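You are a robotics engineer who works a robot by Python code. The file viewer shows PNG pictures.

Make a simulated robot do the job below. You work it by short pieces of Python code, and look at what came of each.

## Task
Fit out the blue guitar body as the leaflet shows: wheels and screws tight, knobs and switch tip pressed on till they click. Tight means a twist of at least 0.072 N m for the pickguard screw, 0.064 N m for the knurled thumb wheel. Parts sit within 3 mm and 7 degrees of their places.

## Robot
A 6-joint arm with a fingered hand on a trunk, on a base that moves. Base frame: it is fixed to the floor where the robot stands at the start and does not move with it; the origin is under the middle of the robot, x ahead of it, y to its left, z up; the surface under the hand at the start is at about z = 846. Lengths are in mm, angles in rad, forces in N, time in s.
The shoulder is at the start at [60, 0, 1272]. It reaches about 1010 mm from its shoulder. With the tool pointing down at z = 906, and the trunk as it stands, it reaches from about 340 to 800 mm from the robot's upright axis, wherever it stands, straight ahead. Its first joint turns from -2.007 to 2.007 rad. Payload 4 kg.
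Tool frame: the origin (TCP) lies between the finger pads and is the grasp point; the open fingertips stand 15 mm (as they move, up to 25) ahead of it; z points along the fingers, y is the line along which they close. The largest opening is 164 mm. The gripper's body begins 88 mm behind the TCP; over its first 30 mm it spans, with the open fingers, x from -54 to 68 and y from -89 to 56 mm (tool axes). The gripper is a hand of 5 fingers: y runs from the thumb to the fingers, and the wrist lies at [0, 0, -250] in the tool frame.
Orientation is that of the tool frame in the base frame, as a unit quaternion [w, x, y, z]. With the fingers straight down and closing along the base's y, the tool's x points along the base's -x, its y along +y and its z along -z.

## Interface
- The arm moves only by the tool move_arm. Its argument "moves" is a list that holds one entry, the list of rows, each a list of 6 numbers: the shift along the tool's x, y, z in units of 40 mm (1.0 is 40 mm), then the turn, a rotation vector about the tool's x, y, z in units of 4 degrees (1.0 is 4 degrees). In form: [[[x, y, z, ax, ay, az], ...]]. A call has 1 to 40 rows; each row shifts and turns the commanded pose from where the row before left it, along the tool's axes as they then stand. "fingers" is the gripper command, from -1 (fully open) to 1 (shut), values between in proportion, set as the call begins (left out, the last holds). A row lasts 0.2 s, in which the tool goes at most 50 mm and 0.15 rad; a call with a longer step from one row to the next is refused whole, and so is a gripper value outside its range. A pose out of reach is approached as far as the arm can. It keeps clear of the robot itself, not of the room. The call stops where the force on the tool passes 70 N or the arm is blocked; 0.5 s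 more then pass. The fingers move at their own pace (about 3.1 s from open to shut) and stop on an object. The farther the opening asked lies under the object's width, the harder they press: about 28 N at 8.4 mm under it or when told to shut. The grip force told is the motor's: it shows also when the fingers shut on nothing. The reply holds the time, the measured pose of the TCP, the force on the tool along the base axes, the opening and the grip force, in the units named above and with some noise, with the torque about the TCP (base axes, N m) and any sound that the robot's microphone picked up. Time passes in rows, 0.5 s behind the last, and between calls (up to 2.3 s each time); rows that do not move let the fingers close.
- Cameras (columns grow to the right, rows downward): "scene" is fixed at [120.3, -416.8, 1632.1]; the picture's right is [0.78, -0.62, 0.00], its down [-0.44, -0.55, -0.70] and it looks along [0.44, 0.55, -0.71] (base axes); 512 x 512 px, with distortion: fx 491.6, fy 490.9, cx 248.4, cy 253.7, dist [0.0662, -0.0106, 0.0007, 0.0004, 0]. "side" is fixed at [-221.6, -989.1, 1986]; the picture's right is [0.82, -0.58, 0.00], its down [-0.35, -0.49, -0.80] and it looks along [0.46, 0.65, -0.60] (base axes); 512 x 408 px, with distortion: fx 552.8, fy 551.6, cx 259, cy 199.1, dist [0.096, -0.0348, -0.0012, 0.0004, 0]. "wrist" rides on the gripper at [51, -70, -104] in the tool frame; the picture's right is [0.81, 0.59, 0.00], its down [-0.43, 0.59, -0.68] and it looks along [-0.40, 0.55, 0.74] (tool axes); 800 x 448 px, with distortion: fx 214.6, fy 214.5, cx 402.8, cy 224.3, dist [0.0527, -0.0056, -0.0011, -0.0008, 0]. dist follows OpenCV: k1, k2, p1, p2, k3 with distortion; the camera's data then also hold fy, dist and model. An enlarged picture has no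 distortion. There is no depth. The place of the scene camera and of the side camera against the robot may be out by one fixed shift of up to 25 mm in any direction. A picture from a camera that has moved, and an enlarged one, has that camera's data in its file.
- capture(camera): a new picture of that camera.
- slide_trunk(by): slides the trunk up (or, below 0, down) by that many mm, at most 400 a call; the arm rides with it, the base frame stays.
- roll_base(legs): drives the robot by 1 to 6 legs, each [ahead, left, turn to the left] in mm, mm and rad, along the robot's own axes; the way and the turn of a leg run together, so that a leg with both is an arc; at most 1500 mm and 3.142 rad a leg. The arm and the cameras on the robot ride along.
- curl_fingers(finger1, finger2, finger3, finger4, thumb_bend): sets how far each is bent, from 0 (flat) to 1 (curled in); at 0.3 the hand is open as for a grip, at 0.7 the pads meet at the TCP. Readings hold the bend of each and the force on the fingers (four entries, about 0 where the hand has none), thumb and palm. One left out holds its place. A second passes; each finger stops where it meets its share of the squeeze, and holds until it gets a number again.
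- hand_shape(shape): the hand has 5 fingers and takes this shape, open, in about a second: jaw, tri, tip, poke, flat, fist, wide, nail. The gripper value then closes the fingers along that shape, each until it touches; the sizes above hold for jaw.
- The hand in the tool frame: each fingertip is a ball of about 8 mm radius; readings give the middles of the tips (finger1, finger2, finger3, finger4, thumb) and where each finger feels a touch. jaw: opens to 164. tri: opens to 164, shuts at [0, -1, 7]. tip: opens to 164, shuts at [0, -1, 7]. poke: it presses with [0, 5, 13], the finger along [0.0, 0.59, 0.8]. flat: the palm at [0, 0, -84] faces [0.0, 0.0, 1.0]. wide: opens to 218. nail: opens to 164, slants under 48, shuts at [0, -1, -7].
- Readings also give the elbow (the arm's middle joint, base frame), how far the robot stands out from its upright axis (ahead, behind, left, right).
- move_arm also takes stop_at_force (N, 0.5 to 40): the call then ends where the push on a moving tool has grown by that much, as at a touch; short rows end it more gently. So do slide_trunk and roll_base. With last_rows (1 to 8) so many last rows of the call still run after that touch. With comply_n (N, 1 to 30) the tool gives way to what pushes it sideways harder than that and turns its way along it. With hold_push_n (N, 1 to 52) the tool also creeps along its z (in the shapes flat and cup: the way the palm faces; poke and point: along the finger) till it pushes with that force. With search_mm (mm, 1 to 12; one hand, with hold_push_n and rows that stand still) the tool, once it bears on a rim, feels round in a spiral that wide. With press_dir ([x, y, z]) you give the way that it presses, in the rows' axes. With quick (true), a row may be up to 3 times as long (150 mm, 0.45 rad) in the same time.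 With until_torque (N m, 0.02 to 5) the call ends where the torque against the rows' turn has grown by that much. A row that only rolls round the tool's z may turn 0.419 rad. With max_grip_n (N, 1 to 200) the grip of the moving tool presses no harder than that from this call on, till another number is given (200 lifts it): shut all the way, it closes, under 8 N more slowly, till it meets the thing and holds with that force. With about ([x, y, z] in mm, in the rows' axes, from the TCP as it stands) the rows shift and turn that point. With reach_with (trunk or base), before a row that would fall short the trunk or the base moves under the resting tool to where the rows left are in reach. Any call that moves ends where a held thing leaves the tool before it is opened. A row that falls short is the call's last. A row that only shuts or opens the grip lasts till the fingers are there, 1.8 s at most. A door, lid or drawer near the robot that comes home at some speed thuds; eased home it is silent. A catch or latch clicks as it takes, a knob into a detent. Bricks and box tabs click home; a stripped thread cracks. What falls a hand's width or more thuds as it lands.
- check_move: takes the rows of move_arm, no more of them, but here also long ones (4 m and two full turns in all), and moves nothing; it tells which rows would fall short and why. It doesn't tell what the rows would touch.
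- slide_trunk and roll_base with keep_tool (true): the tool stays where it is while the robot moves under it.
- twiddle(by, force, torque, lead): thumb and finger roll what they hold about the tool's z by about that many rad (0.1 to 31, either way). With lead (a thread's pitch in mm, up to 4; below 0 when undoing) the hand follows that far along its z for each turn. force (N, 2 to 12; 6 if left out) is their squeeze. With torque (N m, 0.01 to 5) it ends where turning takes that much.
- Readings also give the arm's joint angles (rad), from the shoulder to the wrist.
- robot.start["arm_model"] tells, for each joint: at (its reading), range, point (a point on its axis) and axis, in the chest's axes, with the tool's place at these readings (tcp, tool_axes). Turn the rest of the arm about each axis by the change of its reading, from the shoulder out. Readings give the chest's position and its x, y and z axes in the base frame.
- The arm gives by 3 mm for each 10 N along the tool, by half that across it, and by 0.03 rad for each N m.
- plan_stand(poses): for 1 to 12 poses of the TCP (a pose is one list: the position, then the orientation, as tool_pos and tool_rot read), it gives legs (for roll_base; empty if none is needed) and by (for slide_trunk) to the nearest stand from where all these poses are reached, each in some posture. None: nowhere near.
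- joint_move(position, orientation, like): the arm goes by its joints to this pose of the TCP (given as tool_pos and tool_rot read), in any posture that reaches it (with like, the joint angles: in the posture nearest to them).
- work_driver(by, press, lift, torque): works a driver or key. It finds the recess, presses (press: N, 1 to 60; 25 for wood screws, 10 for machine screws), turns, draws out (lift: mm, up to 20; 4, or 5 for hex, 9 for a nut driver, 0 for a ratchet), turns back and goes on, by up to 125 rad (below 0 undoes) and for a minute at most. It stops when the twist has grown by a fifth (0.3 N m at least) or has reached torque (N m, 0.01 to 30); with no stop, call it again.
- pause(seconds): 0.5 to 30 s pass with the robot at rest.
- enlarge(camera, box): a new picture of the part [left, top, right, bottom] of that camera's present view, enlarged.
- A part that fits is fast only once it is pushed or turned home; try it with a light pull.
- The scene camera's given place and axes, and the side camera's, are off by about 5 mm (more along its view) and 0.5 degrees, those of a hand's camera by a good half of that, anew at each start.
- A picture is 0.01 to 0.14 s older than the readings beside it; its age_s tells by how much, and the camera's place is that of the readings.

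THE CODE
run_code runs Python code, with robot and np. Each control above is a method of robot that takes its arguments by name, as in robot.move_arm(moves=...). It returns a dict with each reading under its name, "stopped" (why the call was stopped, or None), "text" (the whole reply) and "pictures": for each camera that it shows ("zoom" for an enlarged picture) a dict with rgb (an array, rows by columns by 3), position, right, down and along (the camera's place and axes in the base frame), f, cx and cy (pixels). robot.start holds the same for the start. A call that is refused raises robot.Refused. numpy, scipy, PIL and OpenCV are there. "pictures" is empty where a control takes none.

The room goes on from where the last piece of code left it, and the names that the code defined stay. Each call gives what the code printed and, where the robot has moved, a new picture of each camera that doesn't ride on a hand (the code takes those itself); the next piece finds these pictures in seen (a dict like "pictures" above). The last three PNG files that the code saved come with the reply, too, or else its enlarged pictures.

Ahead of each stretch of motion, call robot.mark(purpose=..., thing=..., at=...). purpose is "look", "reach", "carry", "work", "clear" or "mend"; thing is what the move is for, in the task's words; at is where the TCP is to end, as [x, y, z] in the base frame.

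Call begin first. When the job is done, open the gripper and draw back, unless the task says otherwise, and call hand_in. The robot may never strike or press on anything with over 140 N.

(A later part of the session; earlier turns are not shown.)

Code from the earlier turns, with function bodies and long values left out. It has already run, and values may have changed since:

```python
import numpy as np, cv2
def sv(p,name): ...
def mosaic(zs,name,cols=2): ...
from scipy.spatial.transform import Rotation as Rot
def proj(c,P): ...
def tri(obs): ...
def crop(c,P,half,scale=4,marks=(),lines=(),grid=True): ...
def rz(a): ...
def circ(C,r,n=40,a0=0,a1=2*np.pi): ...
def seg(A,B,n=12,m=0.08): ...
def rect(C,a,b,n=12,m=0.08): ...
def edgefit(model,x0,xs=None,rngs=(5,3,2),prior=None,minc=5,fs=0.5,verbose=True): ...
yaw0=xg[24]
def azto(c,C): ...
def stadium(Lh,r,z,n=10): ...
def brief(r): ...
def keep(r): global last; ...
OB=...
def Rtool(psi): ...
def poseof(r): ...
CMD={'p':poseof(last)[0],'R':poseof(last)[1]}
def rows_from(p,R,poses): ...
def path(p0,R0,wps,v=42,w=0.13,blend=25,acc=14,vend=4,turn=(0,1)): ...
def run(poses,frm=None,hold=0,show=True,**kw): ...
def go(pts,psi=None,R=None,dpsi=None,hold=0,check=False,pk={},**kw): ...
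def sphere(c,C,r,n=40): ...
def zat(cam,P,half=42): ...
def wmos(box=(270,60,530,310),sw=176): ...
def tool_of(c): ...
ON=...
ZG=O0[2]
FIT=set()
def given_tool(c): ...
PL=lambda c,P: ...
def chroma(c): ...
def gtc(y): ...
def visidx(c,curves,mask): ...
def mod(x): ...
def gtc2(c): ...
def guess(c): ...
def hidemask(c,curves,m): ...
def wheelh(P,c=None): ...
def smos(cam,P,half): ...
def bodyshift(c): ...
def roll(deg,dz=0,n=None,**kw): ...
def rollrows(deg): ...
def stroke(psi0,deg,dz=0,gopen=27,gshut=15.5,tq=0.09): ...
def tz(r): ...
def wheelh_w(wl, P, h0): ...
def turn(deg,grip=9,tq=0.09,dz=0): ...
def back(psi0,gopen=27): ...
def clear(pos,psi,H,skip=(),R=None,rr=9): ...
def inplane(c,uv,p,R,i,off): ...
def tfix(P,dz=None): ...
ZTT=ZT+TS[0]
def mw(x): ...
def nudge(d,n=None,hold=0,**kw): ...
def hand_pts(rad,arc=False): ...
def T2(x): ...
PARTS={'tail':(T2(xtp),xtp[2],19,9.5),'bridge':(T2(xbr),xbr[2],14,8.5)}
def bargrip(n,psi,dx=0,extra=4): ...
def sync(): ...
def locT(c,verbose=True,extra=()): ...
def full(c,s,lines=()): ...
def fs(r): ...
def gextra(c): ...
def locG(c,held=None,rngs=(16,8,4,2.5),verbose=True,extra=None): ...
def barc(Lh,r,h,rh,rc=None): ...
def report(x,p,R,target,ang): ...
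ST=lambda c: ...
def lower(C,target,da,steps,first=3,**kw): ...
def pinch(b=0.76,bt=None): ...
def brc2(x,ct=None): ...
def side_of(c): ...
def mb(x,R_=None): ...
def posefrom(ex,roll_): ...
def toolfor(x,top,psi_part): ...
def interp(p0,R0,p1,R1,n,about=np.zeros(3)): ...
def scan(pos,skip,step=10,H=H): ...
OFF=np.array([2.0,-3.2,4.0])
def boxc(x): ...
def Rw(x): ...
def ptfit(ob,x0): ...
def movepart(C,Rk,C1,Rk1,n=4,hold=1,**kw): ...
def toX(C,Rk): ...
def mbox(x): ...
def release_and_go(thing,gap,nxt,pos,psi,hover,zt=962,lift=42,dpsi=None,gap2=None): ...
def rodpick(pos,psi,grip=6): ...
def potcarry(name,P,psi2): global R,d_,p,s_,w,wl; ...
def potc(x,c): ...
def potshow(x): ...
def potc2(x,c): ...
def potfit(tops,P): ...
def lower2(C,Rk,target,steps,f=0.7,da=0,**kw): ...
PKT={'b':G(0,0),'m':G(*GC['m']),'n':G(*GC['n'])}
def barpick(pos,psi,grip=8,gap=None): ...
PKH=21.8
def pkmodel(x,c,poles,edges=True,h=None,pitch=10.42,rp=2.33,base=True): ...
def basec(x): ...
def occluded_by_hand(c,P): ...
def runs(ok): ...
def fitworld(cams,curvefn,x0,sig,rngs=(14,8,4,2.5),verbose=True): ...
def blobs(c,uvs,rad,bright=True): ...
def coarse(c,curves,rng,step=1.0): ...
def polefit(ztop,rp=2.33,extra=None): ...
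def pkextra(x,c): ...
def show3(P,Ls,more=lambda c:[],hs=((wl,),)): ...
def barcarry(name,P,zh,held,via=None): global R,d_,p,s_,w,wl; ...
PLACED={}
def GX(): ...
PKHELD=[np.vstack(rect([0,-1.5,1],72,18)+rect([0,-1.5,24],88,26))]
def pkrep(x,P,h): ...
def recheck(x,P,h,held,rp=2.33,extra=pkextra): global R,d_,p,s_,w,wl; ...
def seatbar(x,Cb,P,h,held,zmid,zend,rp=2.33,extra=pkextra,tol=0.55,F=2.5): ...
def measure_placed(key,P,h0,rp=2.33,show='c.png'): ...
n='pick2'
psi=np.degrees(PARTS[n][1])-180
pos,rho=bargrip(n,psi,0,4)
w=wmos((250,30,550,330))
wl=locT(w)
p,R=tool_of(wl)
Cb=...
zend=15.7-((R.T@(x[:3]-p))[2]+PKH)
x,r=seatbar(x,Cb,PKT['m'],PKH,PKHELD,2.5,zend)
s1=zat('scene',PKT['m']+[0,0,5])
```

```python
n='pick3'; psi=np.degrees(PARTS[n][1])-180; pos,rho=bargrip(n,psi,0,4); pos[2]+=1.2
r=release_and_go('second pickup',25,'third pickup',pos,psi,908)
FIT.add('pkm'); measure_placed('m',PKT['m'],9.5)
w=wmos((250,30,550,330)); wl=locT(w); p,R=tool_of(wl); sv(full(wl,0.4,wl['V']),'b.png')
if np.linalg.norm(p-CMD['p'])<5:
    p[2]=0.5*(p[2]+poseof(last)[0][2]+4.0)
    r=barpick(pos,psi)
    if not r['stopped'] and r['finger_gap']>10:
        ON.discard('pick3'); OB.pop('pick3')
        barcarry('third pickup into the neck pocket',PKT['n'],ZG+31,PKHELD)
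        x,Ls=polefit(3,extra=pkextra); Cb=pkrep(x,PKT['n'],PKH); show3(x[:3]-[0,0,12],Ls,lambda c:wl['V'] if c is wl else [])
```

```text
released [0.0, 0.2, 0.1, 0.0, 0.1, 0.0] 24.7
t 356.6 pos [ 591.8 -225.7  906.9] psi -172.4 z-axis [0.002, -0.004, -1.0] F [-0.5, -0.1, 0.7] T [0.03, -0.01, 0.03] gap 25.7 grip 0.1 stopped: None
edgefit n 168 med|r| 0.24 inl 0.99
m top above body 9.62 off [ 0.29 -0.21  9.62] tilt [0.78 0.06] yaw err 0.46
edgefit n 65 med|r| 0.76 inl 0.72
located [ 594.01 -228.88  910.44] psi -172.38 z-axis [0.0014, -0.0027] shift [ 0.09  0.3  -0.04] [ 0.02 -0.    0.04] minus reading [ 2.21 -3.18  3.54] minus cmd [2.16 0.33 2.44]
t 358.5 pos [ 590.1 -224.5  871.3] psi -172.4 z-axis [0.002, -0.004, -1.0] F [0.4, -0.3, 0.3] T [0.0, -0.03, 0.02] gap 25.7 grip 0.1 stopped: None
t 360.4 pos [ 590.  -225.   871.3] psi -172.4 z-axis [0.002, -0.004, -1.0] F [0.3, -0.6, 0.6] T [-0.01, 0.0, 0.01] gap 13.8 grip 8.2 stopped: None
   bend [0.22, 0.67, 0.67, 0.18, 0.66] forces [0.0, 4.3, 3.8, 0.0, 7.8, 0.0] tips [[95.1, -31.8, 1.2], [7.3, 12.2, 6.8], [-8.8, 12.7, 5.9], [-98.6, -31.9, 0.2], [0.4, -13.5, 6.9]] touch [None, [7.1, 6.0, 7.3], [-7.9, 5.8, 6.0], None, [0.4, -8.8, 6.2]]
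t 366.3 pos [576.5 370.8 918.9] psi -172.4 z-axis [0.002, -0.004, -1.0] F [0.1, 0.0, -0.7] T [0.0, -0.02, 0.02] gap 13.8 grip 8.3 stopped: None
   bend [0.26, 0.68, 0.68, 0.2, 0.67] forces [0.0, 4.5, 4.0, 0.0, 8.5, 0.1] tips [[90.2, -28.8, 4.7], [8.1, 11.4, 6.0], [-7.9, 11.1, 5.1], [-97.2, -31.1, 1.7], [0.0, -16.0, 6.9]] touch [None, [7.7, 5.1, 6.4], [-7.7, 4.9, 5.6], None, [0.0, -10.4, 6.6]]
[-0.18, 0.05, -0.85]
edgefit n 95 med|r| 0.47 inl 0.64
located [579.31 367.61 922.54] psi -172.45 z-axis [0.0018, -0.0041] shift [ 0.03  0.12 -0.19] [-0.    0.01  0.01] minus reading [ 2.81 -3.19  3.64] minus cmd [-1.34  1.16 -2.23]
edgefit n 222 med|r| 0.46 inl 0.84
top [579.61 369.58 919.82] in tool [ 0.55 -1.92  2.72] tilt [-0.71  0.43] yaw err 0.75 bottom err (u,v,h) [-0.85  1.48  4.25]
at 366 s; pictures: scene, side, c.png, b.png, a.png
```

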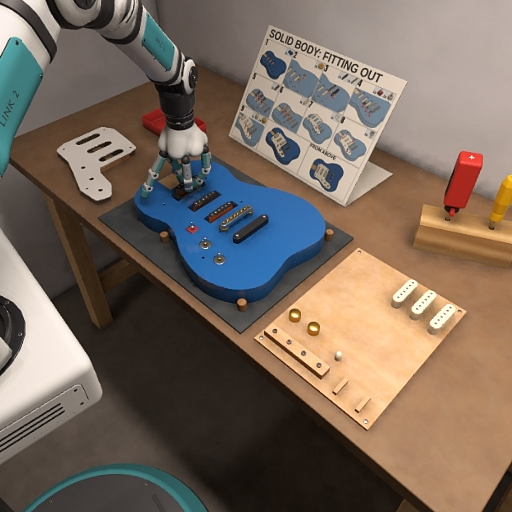

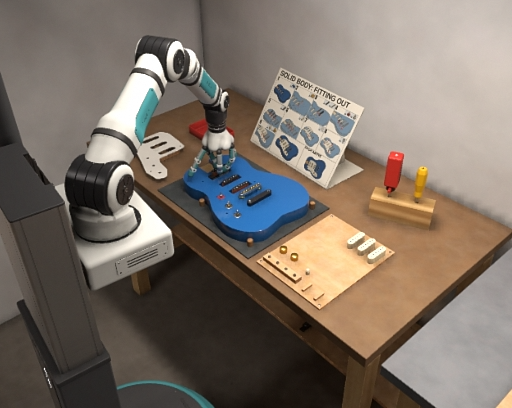

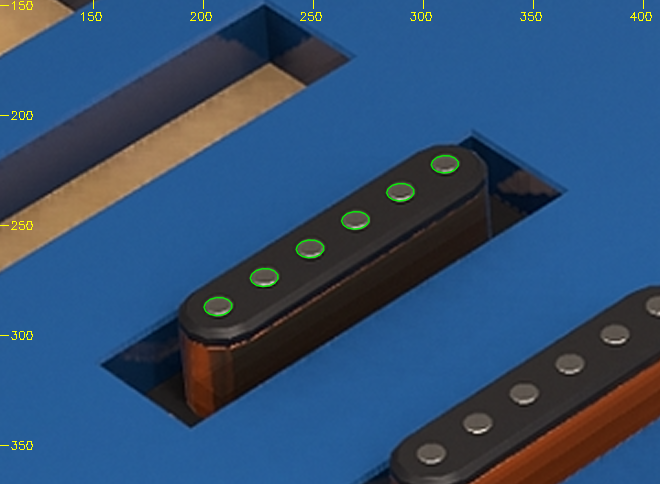

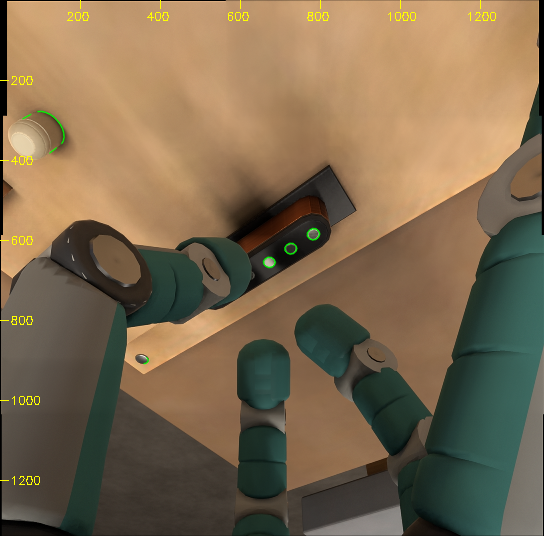

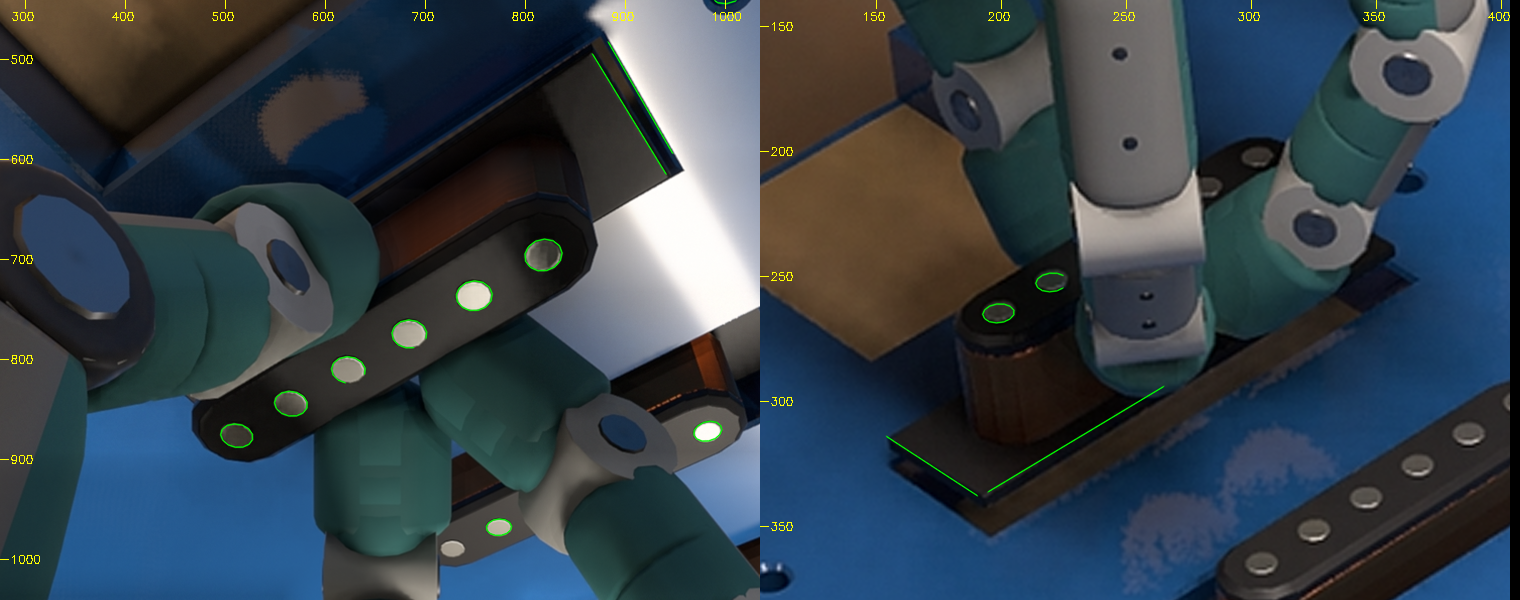

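```python
zend=15.7-((R.T@(x[:3]-p))[2]+PKH)
x,r=seatbar(x,Cb,PKT['n'],PKH,PKHELD,2.3,zend)
s1=zat('scene',PKT['n']+[0,0,5]); sv(crop(s1,PKT['n']+[0,0,5],(150,110),2),'a.png')
sync()
for n in('cover1','cover2','cover3'):
    c,a,wd,h=PARTS[n]; ps=path(CMD['p'],CMD['R'],{'p':[CMD['p']+[0,0,50],[*c,960],[*c,877]],'R':Rtool(np.degrees(a)-180)})
    print(n,robot.check_move(moves=[rows_from(CMD['p'],CMD['R'],ps)])['text'][:200])
```

```text
t 367.4 pos [577.4 368.9 917.4] psi -173.6 z-axis [0.006, 0.0, -1.0] F [0.2, 0.1, -0.6] T [0.04, -0.04, 0.03] gap 13.8 grip 8.2 stopped: None
edgefit n 106 med|r| 0.54 inl 0.73
located [580.17 366.58 921.41] psi -173.32 z-axis [0.006, 0.0007] shift [0.68 1.38 1.01] [-0.02 -0.    0.17] minus reading [ 2.77 -2.32  4.01] minus cmd [0.02 0.57 0.84]
edgefit n 218 med|r| 0.52 inl 0.84
top [580.35 368.33 918.37] in tool [ 0.36 -1.72  3.04] tilt [-1.06 -0.41] yaw err 0.19 bottom err (u,v,h) [ 0.04 -0.02  2.8 ]
t 369.2 pos [576.9 368.6 904.7] psi -173.5 z-axis [0.006, 0.0, -1.0] F [-0.5, -0.5, 0.2] T [-0.02, 0.0, -0.02] gap 13.5 grip 8.4 stopped: None
   bend [0.26, 0.67, 0.67, 0.2, 0.67] forces [0.1, 4.4, 4.5, 0.0, 8.5, 0.1] tips [[90.2, -28.8, 4.7], [7.9, 11.6, 7.2], [-9.6, 11.5, 6.4], [-97.2, -31.1, 1.7], [0.0, -16.0, 6.9]] touch [None, [7.9, 6.0, 6.2], [-9.5, 4.7, 5.5], None, [0.0, -8.5, 6.5]]
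went down 12.711731511608036 of 11.61867673306929
cover1 every row is in reach
fingertips at the last pose, as now bent (base frame): [[827.0, -92.0, 866.0], [750.0, -141.0, 864.0], [734.0, -143.0, 865.0], [641.0, -111.0, 869.0], [740.0, -116.0, 864.0]]
cover2 every row is in reach
fingertips at the last pose, as now bent (base frame): [[832.0, -131.0, 866.0], [755.0, -180.0, 864.0], [738.0, -182.0, 865.0], [646.0, -151.0, 869.0], [744.0, -156.0, 864.0]]
cover3 every row is in reach
fingertips at the last pose, as now bent (base frame): [[832.0, -175.0, 866.0], [754.0, -223.0, 864.0], [737.0, -224.0, 865.0], [645.0, -191.0, 869.0], [743.0, -198.0, 864.0]]
at 369 s; pictures: scene, side, a.png
```

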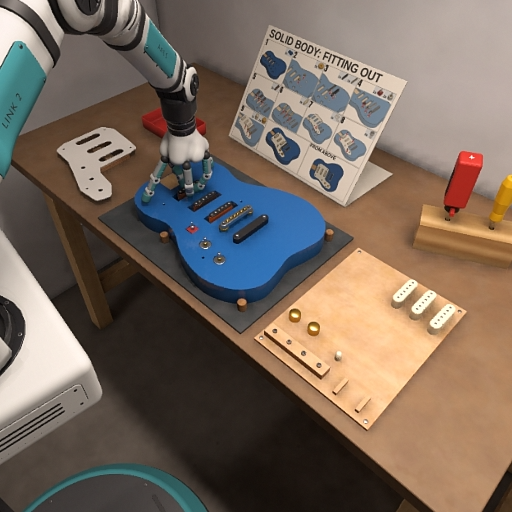

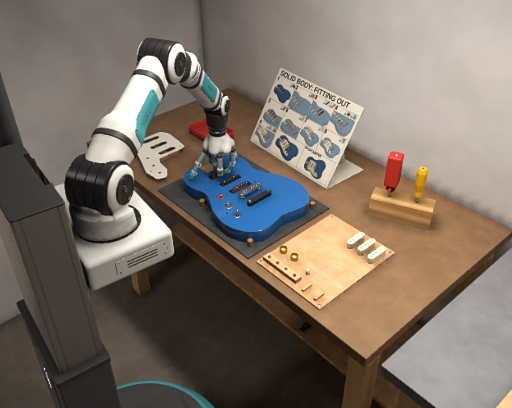

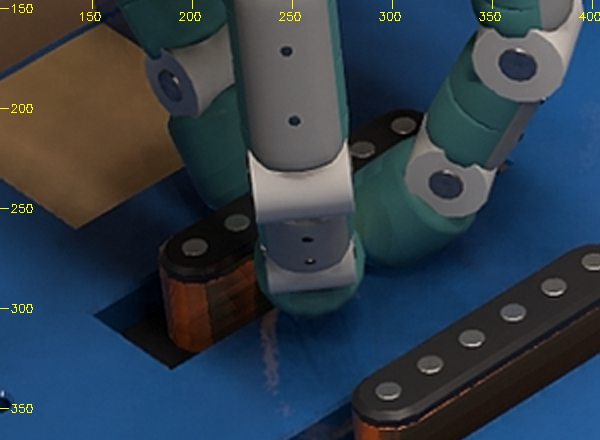

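```python
def covpos(n,yc=-1.2):
    c,a,wd,h=PARTS[n]; psi=np.degrees(a)-180; return np.r_[c,ZTT+20.3+6.5]-Rtool(psi)@[0,yc,0],psi
pos,psi=covpos('cover1')
r=release_and_go('third pickup',29.5,'first pickup cover',pos,psi,898); print(r['fingertips'])
FIT.add('pkn'); measure_placed('n',PKT['n'],9.5)
w=wmos((250,30,550,330)); wl=locT(w); p,R=tool_of(wl)
s_=zat('scene',pos); d_=zat('side',pos); tips=np.array(last['fingertips'])@R.T+p
mosaic([crop(wl,(660,760),(380,300),0.9,lines=wl['V']),crop(s_,pos,(150,135),2,lines=[sphere(s_,t,8) for t in tips])],'a.png')
```

```text
released [0.0, 0.1, 0.0, 0.0, 0.0, 0.0] 31.8
t 375.5 pos [ 741.8 -132.7  891.8] psi -173.5 z-axis [0.002, 0.004, -1.0] F [0.1, -0.6, -0.2] T [-0.01, 0.04, -0.04] gap 30.6 grip 0.1 stopped: None
[[112.9, -37.0, -11.3], [13.1, 18.2, 5.7], [-13.1, 17.9, 6.1], [-112.1, -35.9, -11.3], [-0.1, -22.4, 6.0]]
edgefit n 168 med|r| 0.26 inl 0.99
n top above body 9.29 off [ 0.31 -0.2   9.29] tilt [ 0.62 -0.04] yaw err -0.00
edgefit n 120 med|r| 0.89 inl 0.60
located [ 743.03 -135.61  896.39] psi -173.48 z-axis [-0.0, 0.0043] shift [-0.38  0.25  0.89] [-0.03  0.05 -0.03] minus reading [ 1.23 -2.91  4.59] minus cmd [-3.04 -1.12 -1.61]
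at 376 s; pictures: scene, side, c.png, a.png
```

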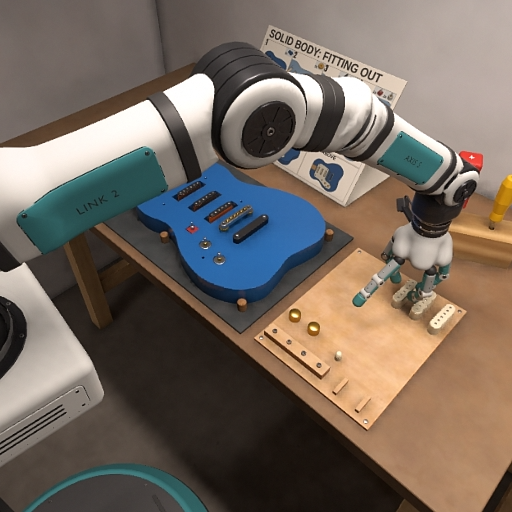

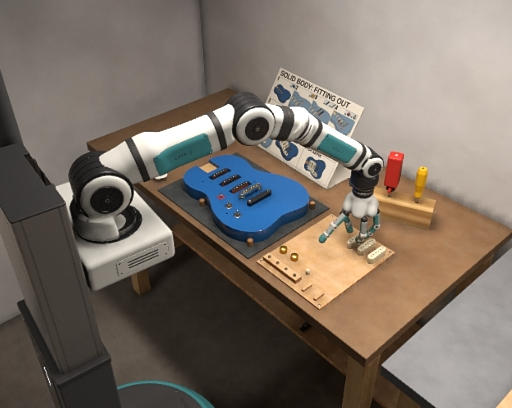

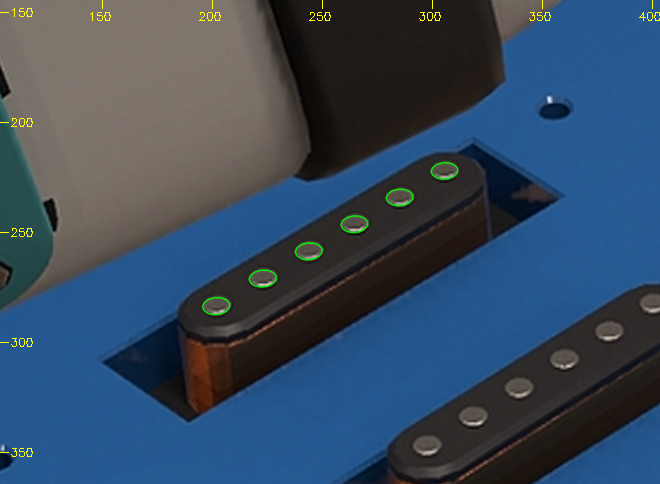

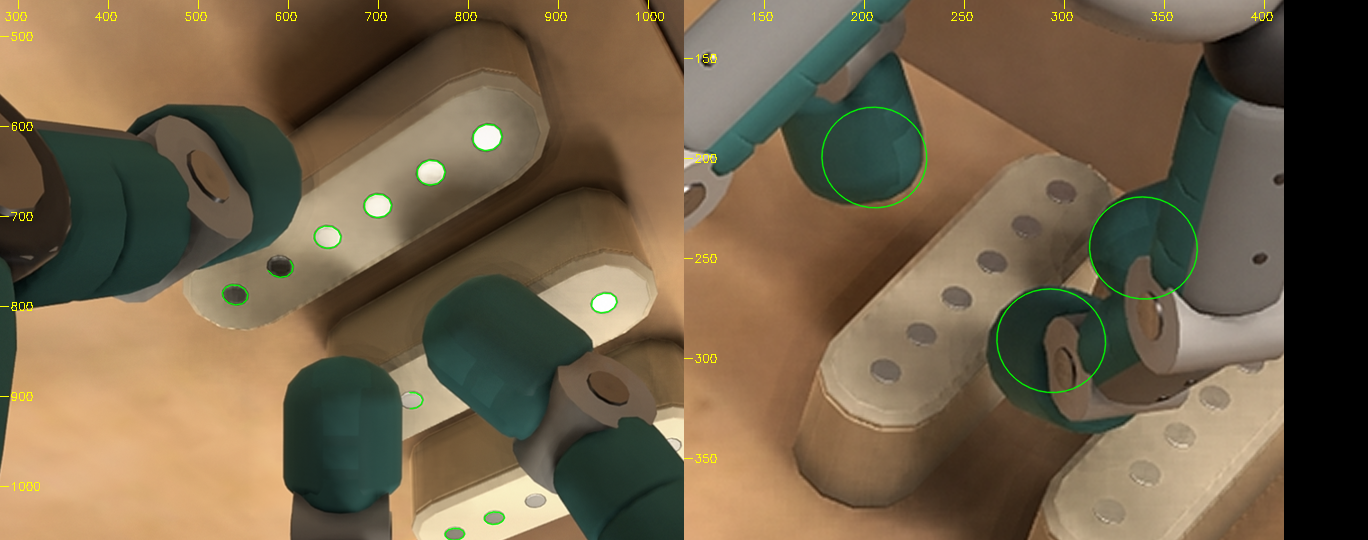

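```python
def covpick(pos,psi):
    CMD['p']=p.copy()
    r=go([pos+[0,0,13],pos],psi,stop_at_force=2.5,pk=dict(v=7,blend=5,vend=2.5))
    if r['stopped']: fs(r); return r
    r=run([],hold=5,fingers=1,max_grip_n=6); fs(r); return r
r=covpick(pos,psi)
w=wmos((290,80,510,310)); sv(full(w,0.6),'a.png')
```

```text
t 376.8 pos [ 743.8 -131.   874.6] psi -173.5 z-axis [0.002, 0.004, -1.0] F [0.2, 0.7, 0.8] T [0.0, -0.03, 0.01] gap 30.6 grip 0.1 stopped: None
t 378.8 pos [ 743.7 -131.   874.6] psi -173.5 z-axis [0.002, 0.004, -1.0] F [0.3, -0.3, -0.7] T [-0.02, -0.01, -0.01] gap 21.1 grip 5.9 stopped: None
   bend [0.26, 0.66, 0.66, 0.25, 0.65] forces [0.1, 2.8, 2.7, 0.1, 5.4, 0.0] tips [[90.2, -28.9, 4.7], [10.6, 15.1, 6.5], [-10.0, 15.0, 5.8], [-92.3, -29.9, 4.0], [-0.4, -18.1, 5.3]] touch [None, [10.9, 9.2, 7.2], [-10.3, 8.4, 7.0], None, [-0.1, -12.0, 6.7]]
at 379 s; pictures: scene, side, a.png
```

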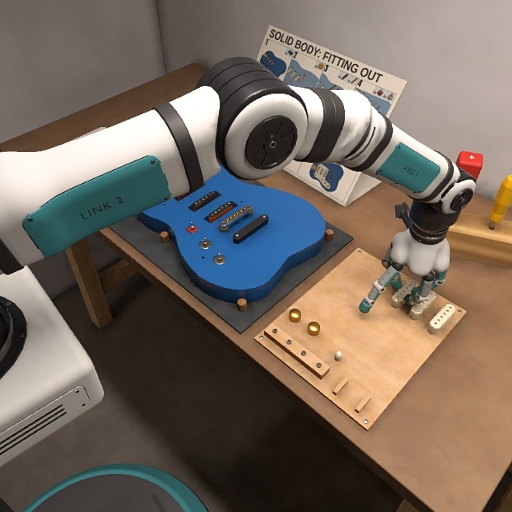

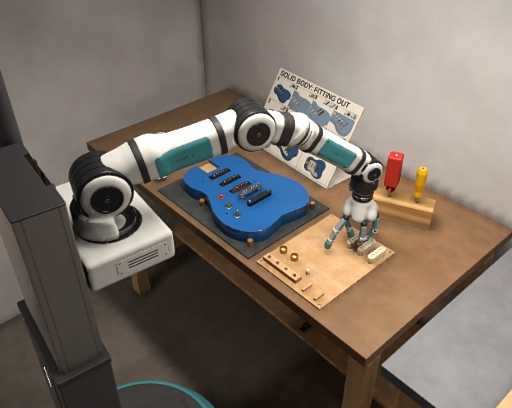

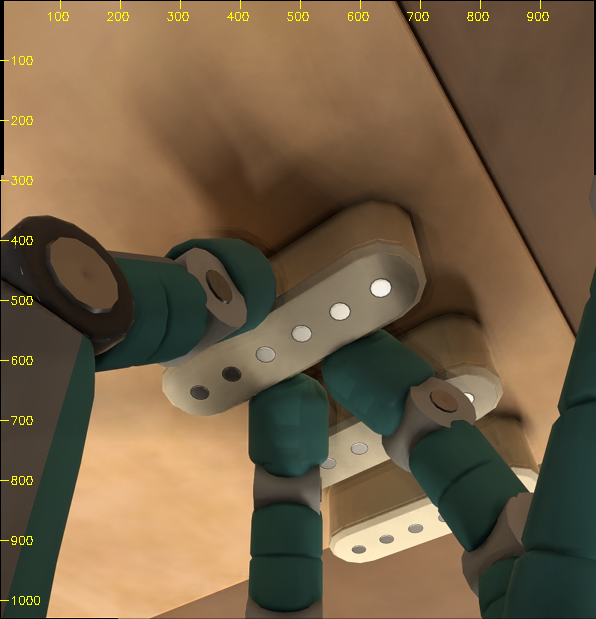

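```python
CVH=23.0; CVHELD=[np.vstack(rect([0,-1.5,2],76,24)+rect([0,-1.5,28],76,24))]
def cvextra(x,c):
    Rk=Rw(x); a=azto(c,x[:3])-x[5]; s__=1 if np.sin(a)>0 else -1
    L=[seg([s__*6,s__*10,-CVH],[s__*25,s__*10,-CVH],12),circ([s__*25.4,0,-CVH],10,12,a-1.0 if s__>0 else a-1.2,a+(0.5 if s__>0 else 0.6))]
    return [l@Rk.T+x[:3] for l in L]
def covcarry(name,key):
    global x,Ls,Cb,PT
    PT=np.r_[PLACED[key][0][:2],ZG]; barcarry(name,PT,ZG+43,CVHELD)
    x,Ls=polefit(3.5,rp=2.26,extra=cvextra); Cb=pkrep(x,PT,CVH); show3(x[:3]-[0,0,14],Ls,lambda c:wl['V'] if c is wl else [])
ON.discard('cover1'); OB.pop('cover1')
covcarry('first cover onto the bridge pickup','b')
```

```text
t 380.9 pos [699.7 -16.3 956. ] psi -173.6 z-axis [0.002, 0.002, -1.0] F [0.3, -0.5, 0.1] T [-0.02, 0.01, -0.01] gap 11.4 grip 0.0 stopped: stopped in row 9: the held thing left the tool; the commanded pose is now the measured one
   bend [0.0, 0.67, 0.67, 0.0, 0.67] forces [0.0, 0.0, 0.0, 0.1, 0.0, 0.0] tips [[112.3, -36.0, -10.3], [7.7, 11.1, 7.2], [-8.2, 11.6, 7.2], [-112.3, -36.2, -9.6], [0.3, -13.3, 6.1]] touch None
Traceback (most recent call last):
  File "code93", line 12, in <module>
    covcarry('first cover onto the bridge pickup','b')
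    ~~~~~~~~^^^^^^^^^^^^^^^^^^^^^^^^^^^^^^^^^^^^^^^^^^
  File "code93", line 9, in covcarry
    PT=np.r_[PLACED[key][0][:2],ZG]; barcarry(name,PT,ZG+43,CVHELD)
                                     ~~~~~~~~^^^^^^^^^^^^^^^^^^^^^^
  File "code84", line 57, in barcarry
    r=go([[q[0],q[1],958],[tg[0]+4,tg[1]-12,964],[*tg[:2],zh]],PSG-180,hold=2,pk=dict(blend=38,turn=(0.15,0.85),acc=8,v=38)); fs(r); print(r['mean force'])
                                                                                                                                           ~^^^^^^^^^^^^^^
KeyError: 'mean force'
at 381 s; pictures: scene, side
```

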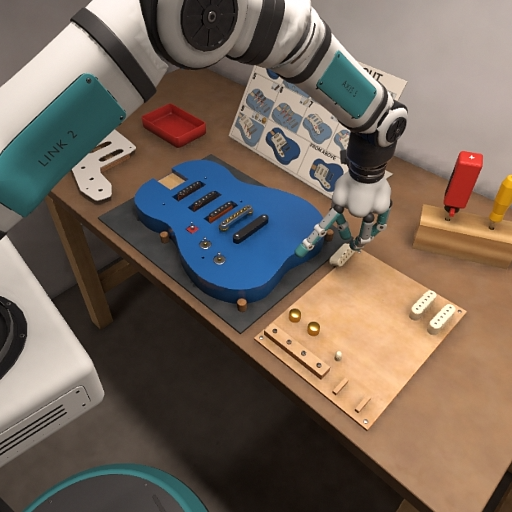

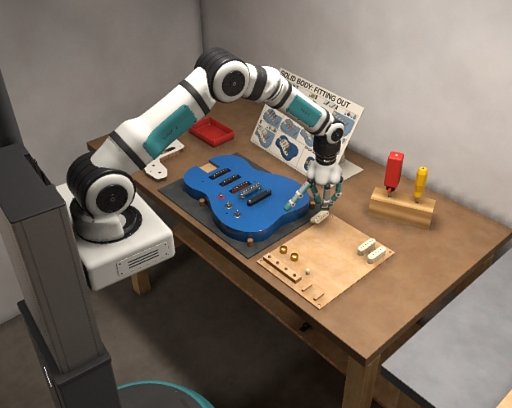

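```python
print(last['text'][-400:])
Pq=np.array([712,-2,860.]); s_=zat('scene',Pq); d_=zat('side',Pq); w=guess(wmos((250,30,550,330)))
mosaic([crop(s_,Pq,(130,130),2.2),crop(d_,Pq,(95,95),3),crop(w,Pq,(380,380),0.75)],'a.png',3)
```

```text
.2]
joints allow a turn about the tool's z of: [1.571, -4.363]
trunk travel left (down, up): [-800.0, 190.0]
robot x, y, heading: [2.3, -2.4, 0.001]
stands out: [821.0, 308.0, 308.0, 308.0]
chest position: [3.4, 0.5, 1271.7]
chest axes: [[1.0, 0.0001, -0.0025], [-0.0001, 1.0, -0.0002], [0.0025, 0.0002, 1.0]]
stopped in row 9: the held thing left the tool; the commanded pose is now the measured one
at 381 s; pictures: a.png
```

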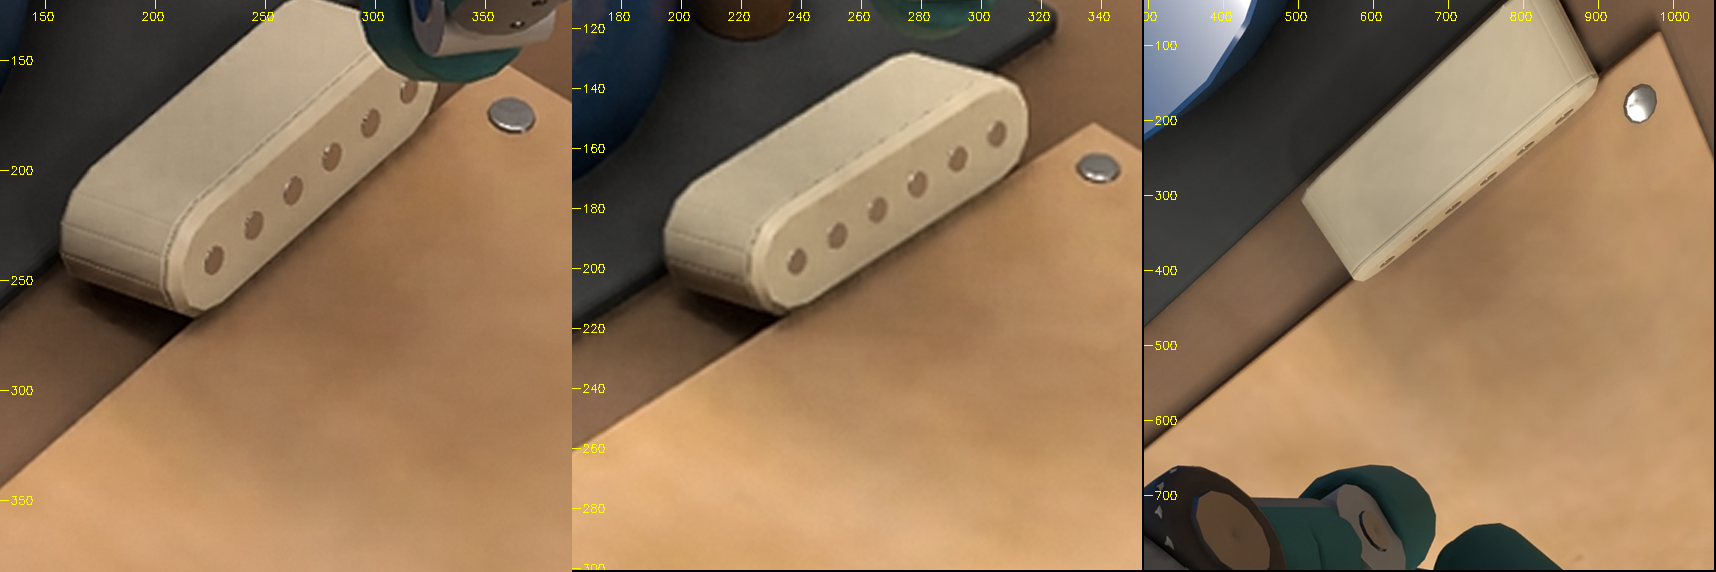

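```python
dS=[(226.5,240.7),(244.7,225),(262.4,209.4),(280,193.6),(297.5,178.3),(315,163.5)]; dD=[(238.6,197.7),(252.3,189.2),(265.6,180.5),(279,171.8),(292.3,163.4),(305.4,155)]
dW=[(619,388),(662,352),(707,315),(753,277),(803,238),(856,194)]
w=guess(w); p,R=tool_of(w); wl=w
Dots=np.array([tri([(s_,a),(d_,b),(w,c)]) for a,b,c in zip(dS,dD,dW)]); print(Dots,[np.round(proj(w,D)-c,0) for D,c in zip(Dots,dW)])
ex=Dots[-1]-Dots[0]; print(np.linalg.norm(ex),np.degrees(np.arctan2(ex[1],ex[0]))); ex/=np.linalg.norm(ex); Ctop=Dots.mean(0)
def lying(rollx):
    ey=np.cross([0,0,1],ex); ey/=np.linalg.norm(ey); M=np.c_[ex,ey,np.cross(ex,ey)]@Rot.from_rotvec([rollx,0,0]).as_matrix(); return M
def cvwire(C,M): return [l@M.T+C for l in stadium(25.4,10,-1.8)+stadium(25.4,10,-CVH)+[circ([(j-2.5)*10.42,0,0],2.26,14) for j in range(6)]]
M=lying(np.radians(90-5)); L=cvwire(Ctop,M); print('top normal',M[:,2],'centre',Ctop-M[:,2]*11.5)
mosaic([crop(s_,Ctop,(130,130),2.2,lines=L),crop(d_,Ctop,(95,95),3,lines=L),crop(w,Ctop,(260,260),1.1,lines=L)],'a.png',3)
```

```text
[[706.24   8.35 861.42]
 [716.66   9.71 861.25]
 [726.96  11.09 861.24]
 [737.17  12.4  861.43]
 [747.42  13.58 861.52]
 [757.94  15.01 861.24]] [array([2., 0.]), array([2., 0.]), array([2., 0.]), array([3., 0.]), array([2., 0.]), array([1., 0.])]
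52.123190142499986 7.342454576240141
top normal [ 0.13 -0.99  0.09] centre [730.6   23.05 860.35]
at 381 s; pictures: a.png
```

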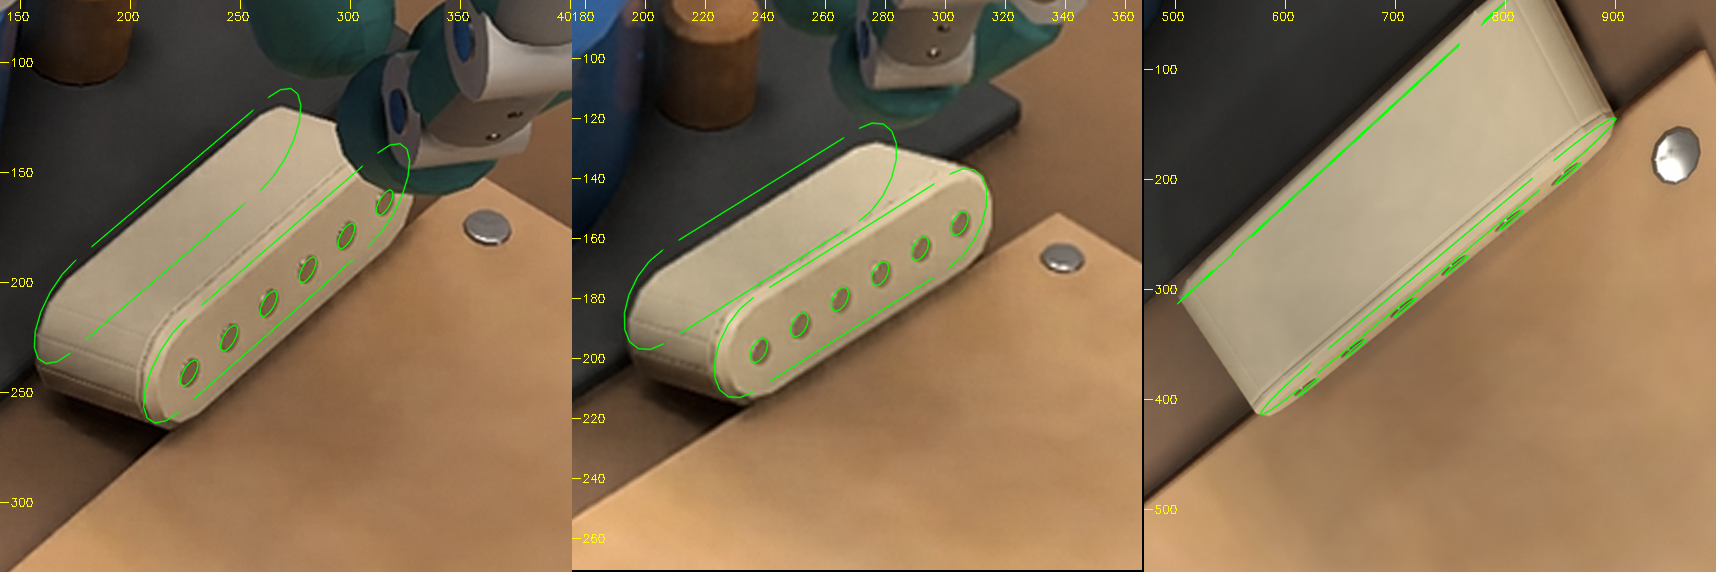

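```python
def mly(y):
    M=lying(y[0]); f=lambda L:[l@M.T+Ctop for l in L]; h_,r_=y[1],y[2]
    up=np.sign(M[2,1])
    L=f([seg([-24,up*r_,-h_],[24,up*r_,-h_],16),circ([-25.4,0,-h_],r_,10,np.pi-up*1.4,np.pi+up*0.5)])
    return [(c,l) for c in(s_,d_) for l in L]+[(w,f([seg([-24,up*r_,-h_],[10,up*r_,-h_],16)])[0])]
y=edgefit(mly,[np.radians(78),22.5,10],xs=[.02,1,1],rngs=(5,3,2),prior=lambda y:np.array([(y[2]-10)/0.1])); print(np.degrees(y[0]),y[1:])
ML=lying(y[0]); CL=Ctop-ML[:,2]*y[1]/2; print('normal',ML[:,2],'centre',CL)
robot.mark(purpose='mend',thing='fallen pickup cover',at=list(CL))
r=keep(robot.curl_fingers(finger1=0.47,finger4=0.47,finger2=1,finger3=1,thumb_bend=1)); brief(r); fs(r)
p=poseof(r)[0]+OFF
```

```text
edgefit n 66 med|r| 0.17 inl 0.91
71.66147370774378 [23.13  9.98]
normal [ 0.12 -0.94  0.31] centre [730.65  22.58 857.71]
t 382.5 pos [699.5 -15.8 956.3] psi -173.6 z-axis [0.004, 0.002, -1.0] F [-1.0, 1.3, -0.4] T [0.0, 0.02, 0.01] gap 91.7 grip 0.0 stopped: None
   bend [0.17, 0.65, 0.66, 0.2, 0.7] forces [0.0, 0.0, 0.0, 0.0, 0.0, 0.1] tips [[100.8, -33.1, -2.3], [7.3, 9.6, 10.7], [-7.1, 9.4, 10.8], [-96.5, -31.5, 3.2], [0.3, 0.5, 2.7]] touch None
at 383 s; pictures: scene, side
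```

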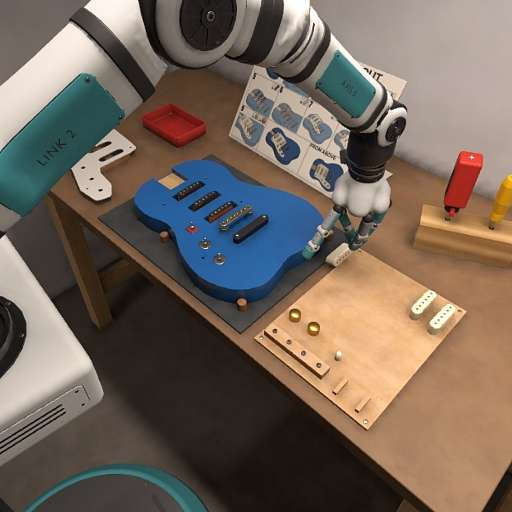

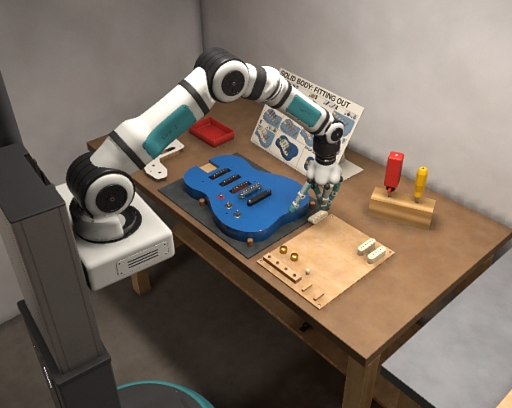

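```python
s_=zat('scene',p+[0,0,30],55); d_=zat('side',p+[0,0,30],42)
mosaic([s_['rgb'],d_['rgb']],'a.png'); sv(robot.capture(camera='wrist')['pictures']['wrist'],'b.png')
```

```text
at 383 s; pictures: a.png, b.png
```

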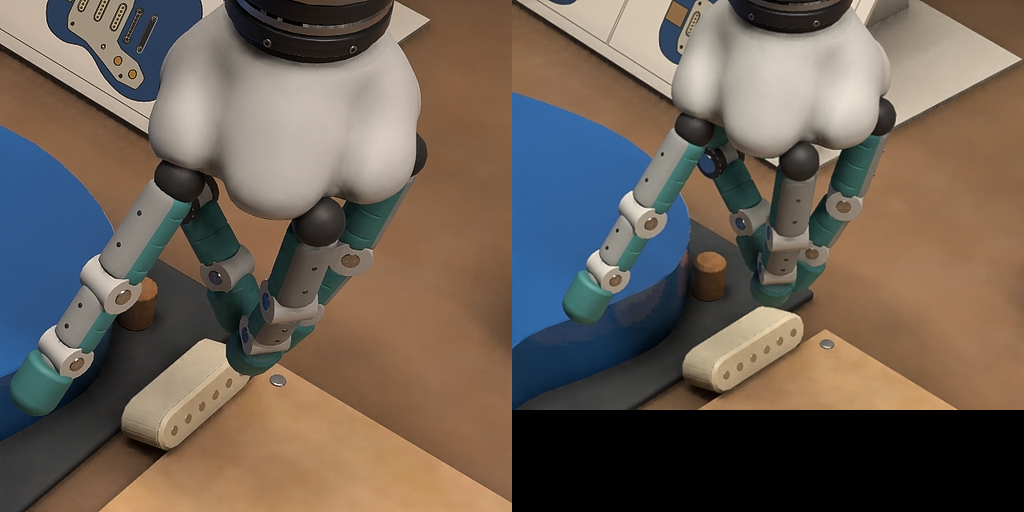

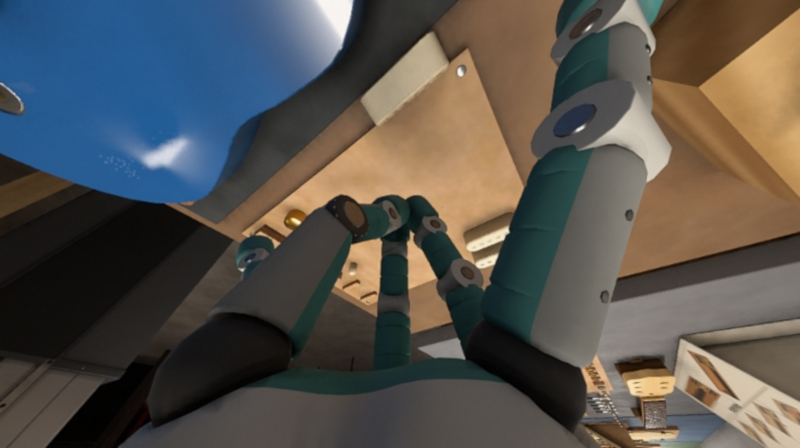

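```python
r=keep(robot.pause(seconds=2)); brief(r); fs(r)
s_=zat('scene',p+[0,0,30],55); d_=zat('side',p+[0,0,30],42)
mosaic([s_['rgb'],d_['rgb'],robot.capture(camera='wrist')['pictures']['wrist']['rgb'][:,140:652]],'a.png',3)
```

```text
t 384.5 pos [699.5 -15.8 956.3] psi -173.6 z-axis [0.004, 0.002, -1.0] F [-0.8, 0.0, -0.3] T [-0.01, 0.02, -0.01] gap 67.4 grip 0.1 stopped: None
   bend [0.34, 0.65, 0.65, 0.21, 0.74] forces [0.0, 0.1, 0.0, 0.1, 0.1, 0.0] tips [[76.8, -25.3, 10.0], [7.5, 10.8, 12.5], [-6.6, 10.0, 11.9], [-94.8, -31.1, 4.1], [0.7, 4.2, 0.5]] touch None
at 385 s; pictures: scene, side, a.png
```

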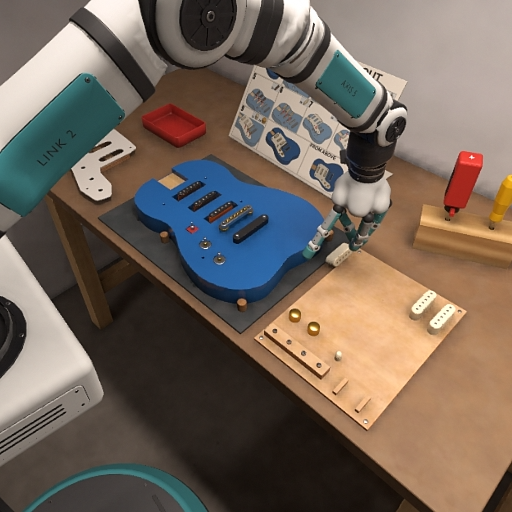

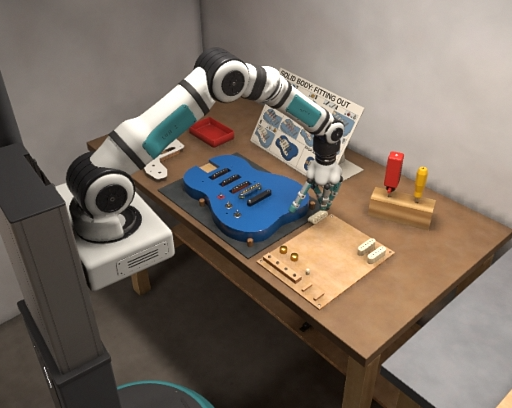

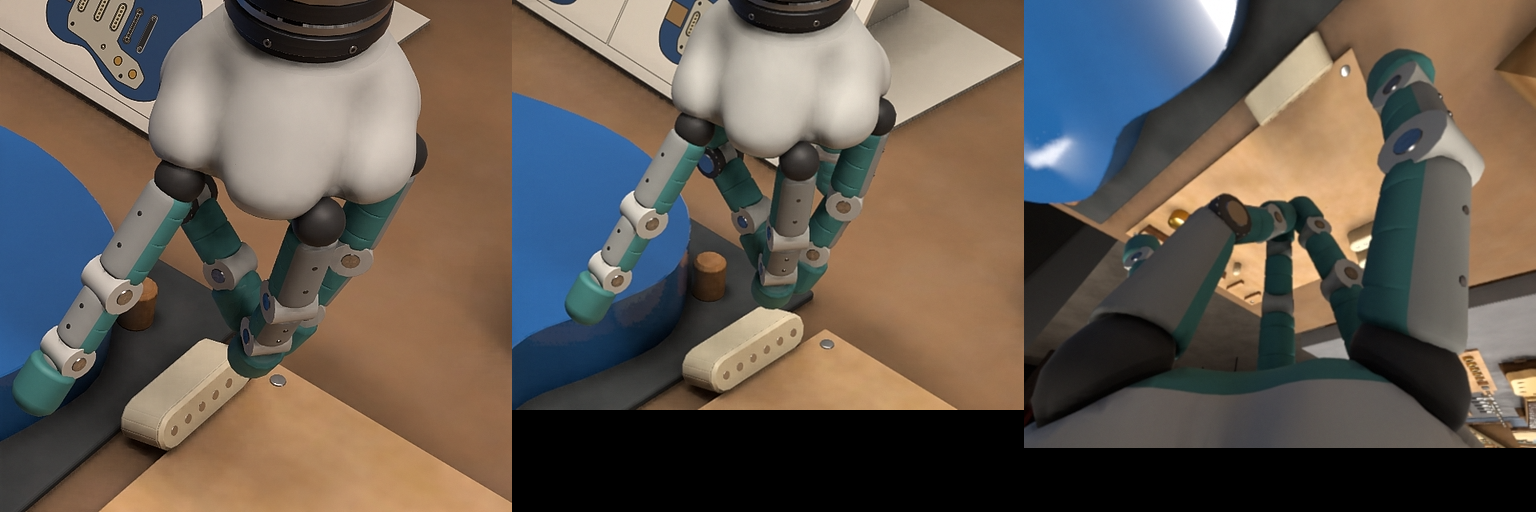

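```python
r=keep(robot.curl_fingers(finger2=0.1,finger3=0.1)); fs(r)
sync(); psi=np.degrees(np.arctan2(ex[1],ex[0]))-180
pos=CL-Rtool(psi)@[0,-14,11]; print(pos)
r=go([[*pos[:2],935]],psi,max_grip_n=20,pk=dict(v=14)); fs(r)
r=keep(robot.curl_fingers(finger1=0.47,finger4=0.47,thumb_bend=1)); fs(r)
r=keep(robot.pause(seconds=1)); fs(r)
p=poseof(r)[0]+OFF; s_=zat('scene',p+[0,0,10],55); d_=zat('side',p+[0,0,10],42)
mosaic([s_['rgb'],d_['rgb'],robot.capture(camera='wrist')['pictures']['wrist']['rgb'][:,140:652]],'a.png',3)
```

```text
bend [0.37, 0.6, 0.58, 0.21, 0.9] forces [0.0, 0.0, 0.1, 0.0, 0.1, 0.1] tips [[72.6, -22.8, 10.3], [13.2, 18.1, 13.9], [-14.2, 21.3, 15.2], [-94.8, -31.1, 4.1], [0.0, 23.7, -20.7]] touch None
[732.44   8.69 868.71]
t 388.1 pos [732.   11.5 929.1] psi -172.4 z-axis [-0.002, 0.002, -1.0] F [-0.7, 0.2, 0.2] T [0.0, -0.02, 0.01] gap 69.9 grip 0.2 stopped: None
   bend [0.47, 0.35, 0.34, 0.36, 1.0] forces [0.0, 0.0, 0.0, 0.0, 0.0, 0.0] tips [[53.0, -17.2, 7.2], [45.5, 64.2, 11.4], [-47.2, 63.9, 10.4], [-73.9, -24.2, 10.0], [0.2, 27.9, -41.9]] touch None
   bend [0.47, 0.14, 0.13, 0.44, 0.98] forces [0.0, 0.0, 0.0, 0.0, 0.1, 0.0] tips [[53.0, -17.2, 7.2], [64.9, 88.3, -5.1], [-66.4, 89.7, -5.4], [-58.0, -18.8, 8.2], [-0.1, 27.2, -39.0]] touch None
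   bend [0.47, 0.1, 0.1, 0.47, 1.0] forces [0.1, 0.0, 0.1, 0.0, 0.0, 0.0] tips [[53.0, -17.2, 7.2], [66.6, 92.9, -8.2], [-66.4, 92.4, -7.9], [-53.8, -17.1, 7.8], [-0.6, 28.7, -33.2]] touch None
at 390 s; pictures: scene, side, a.png
```

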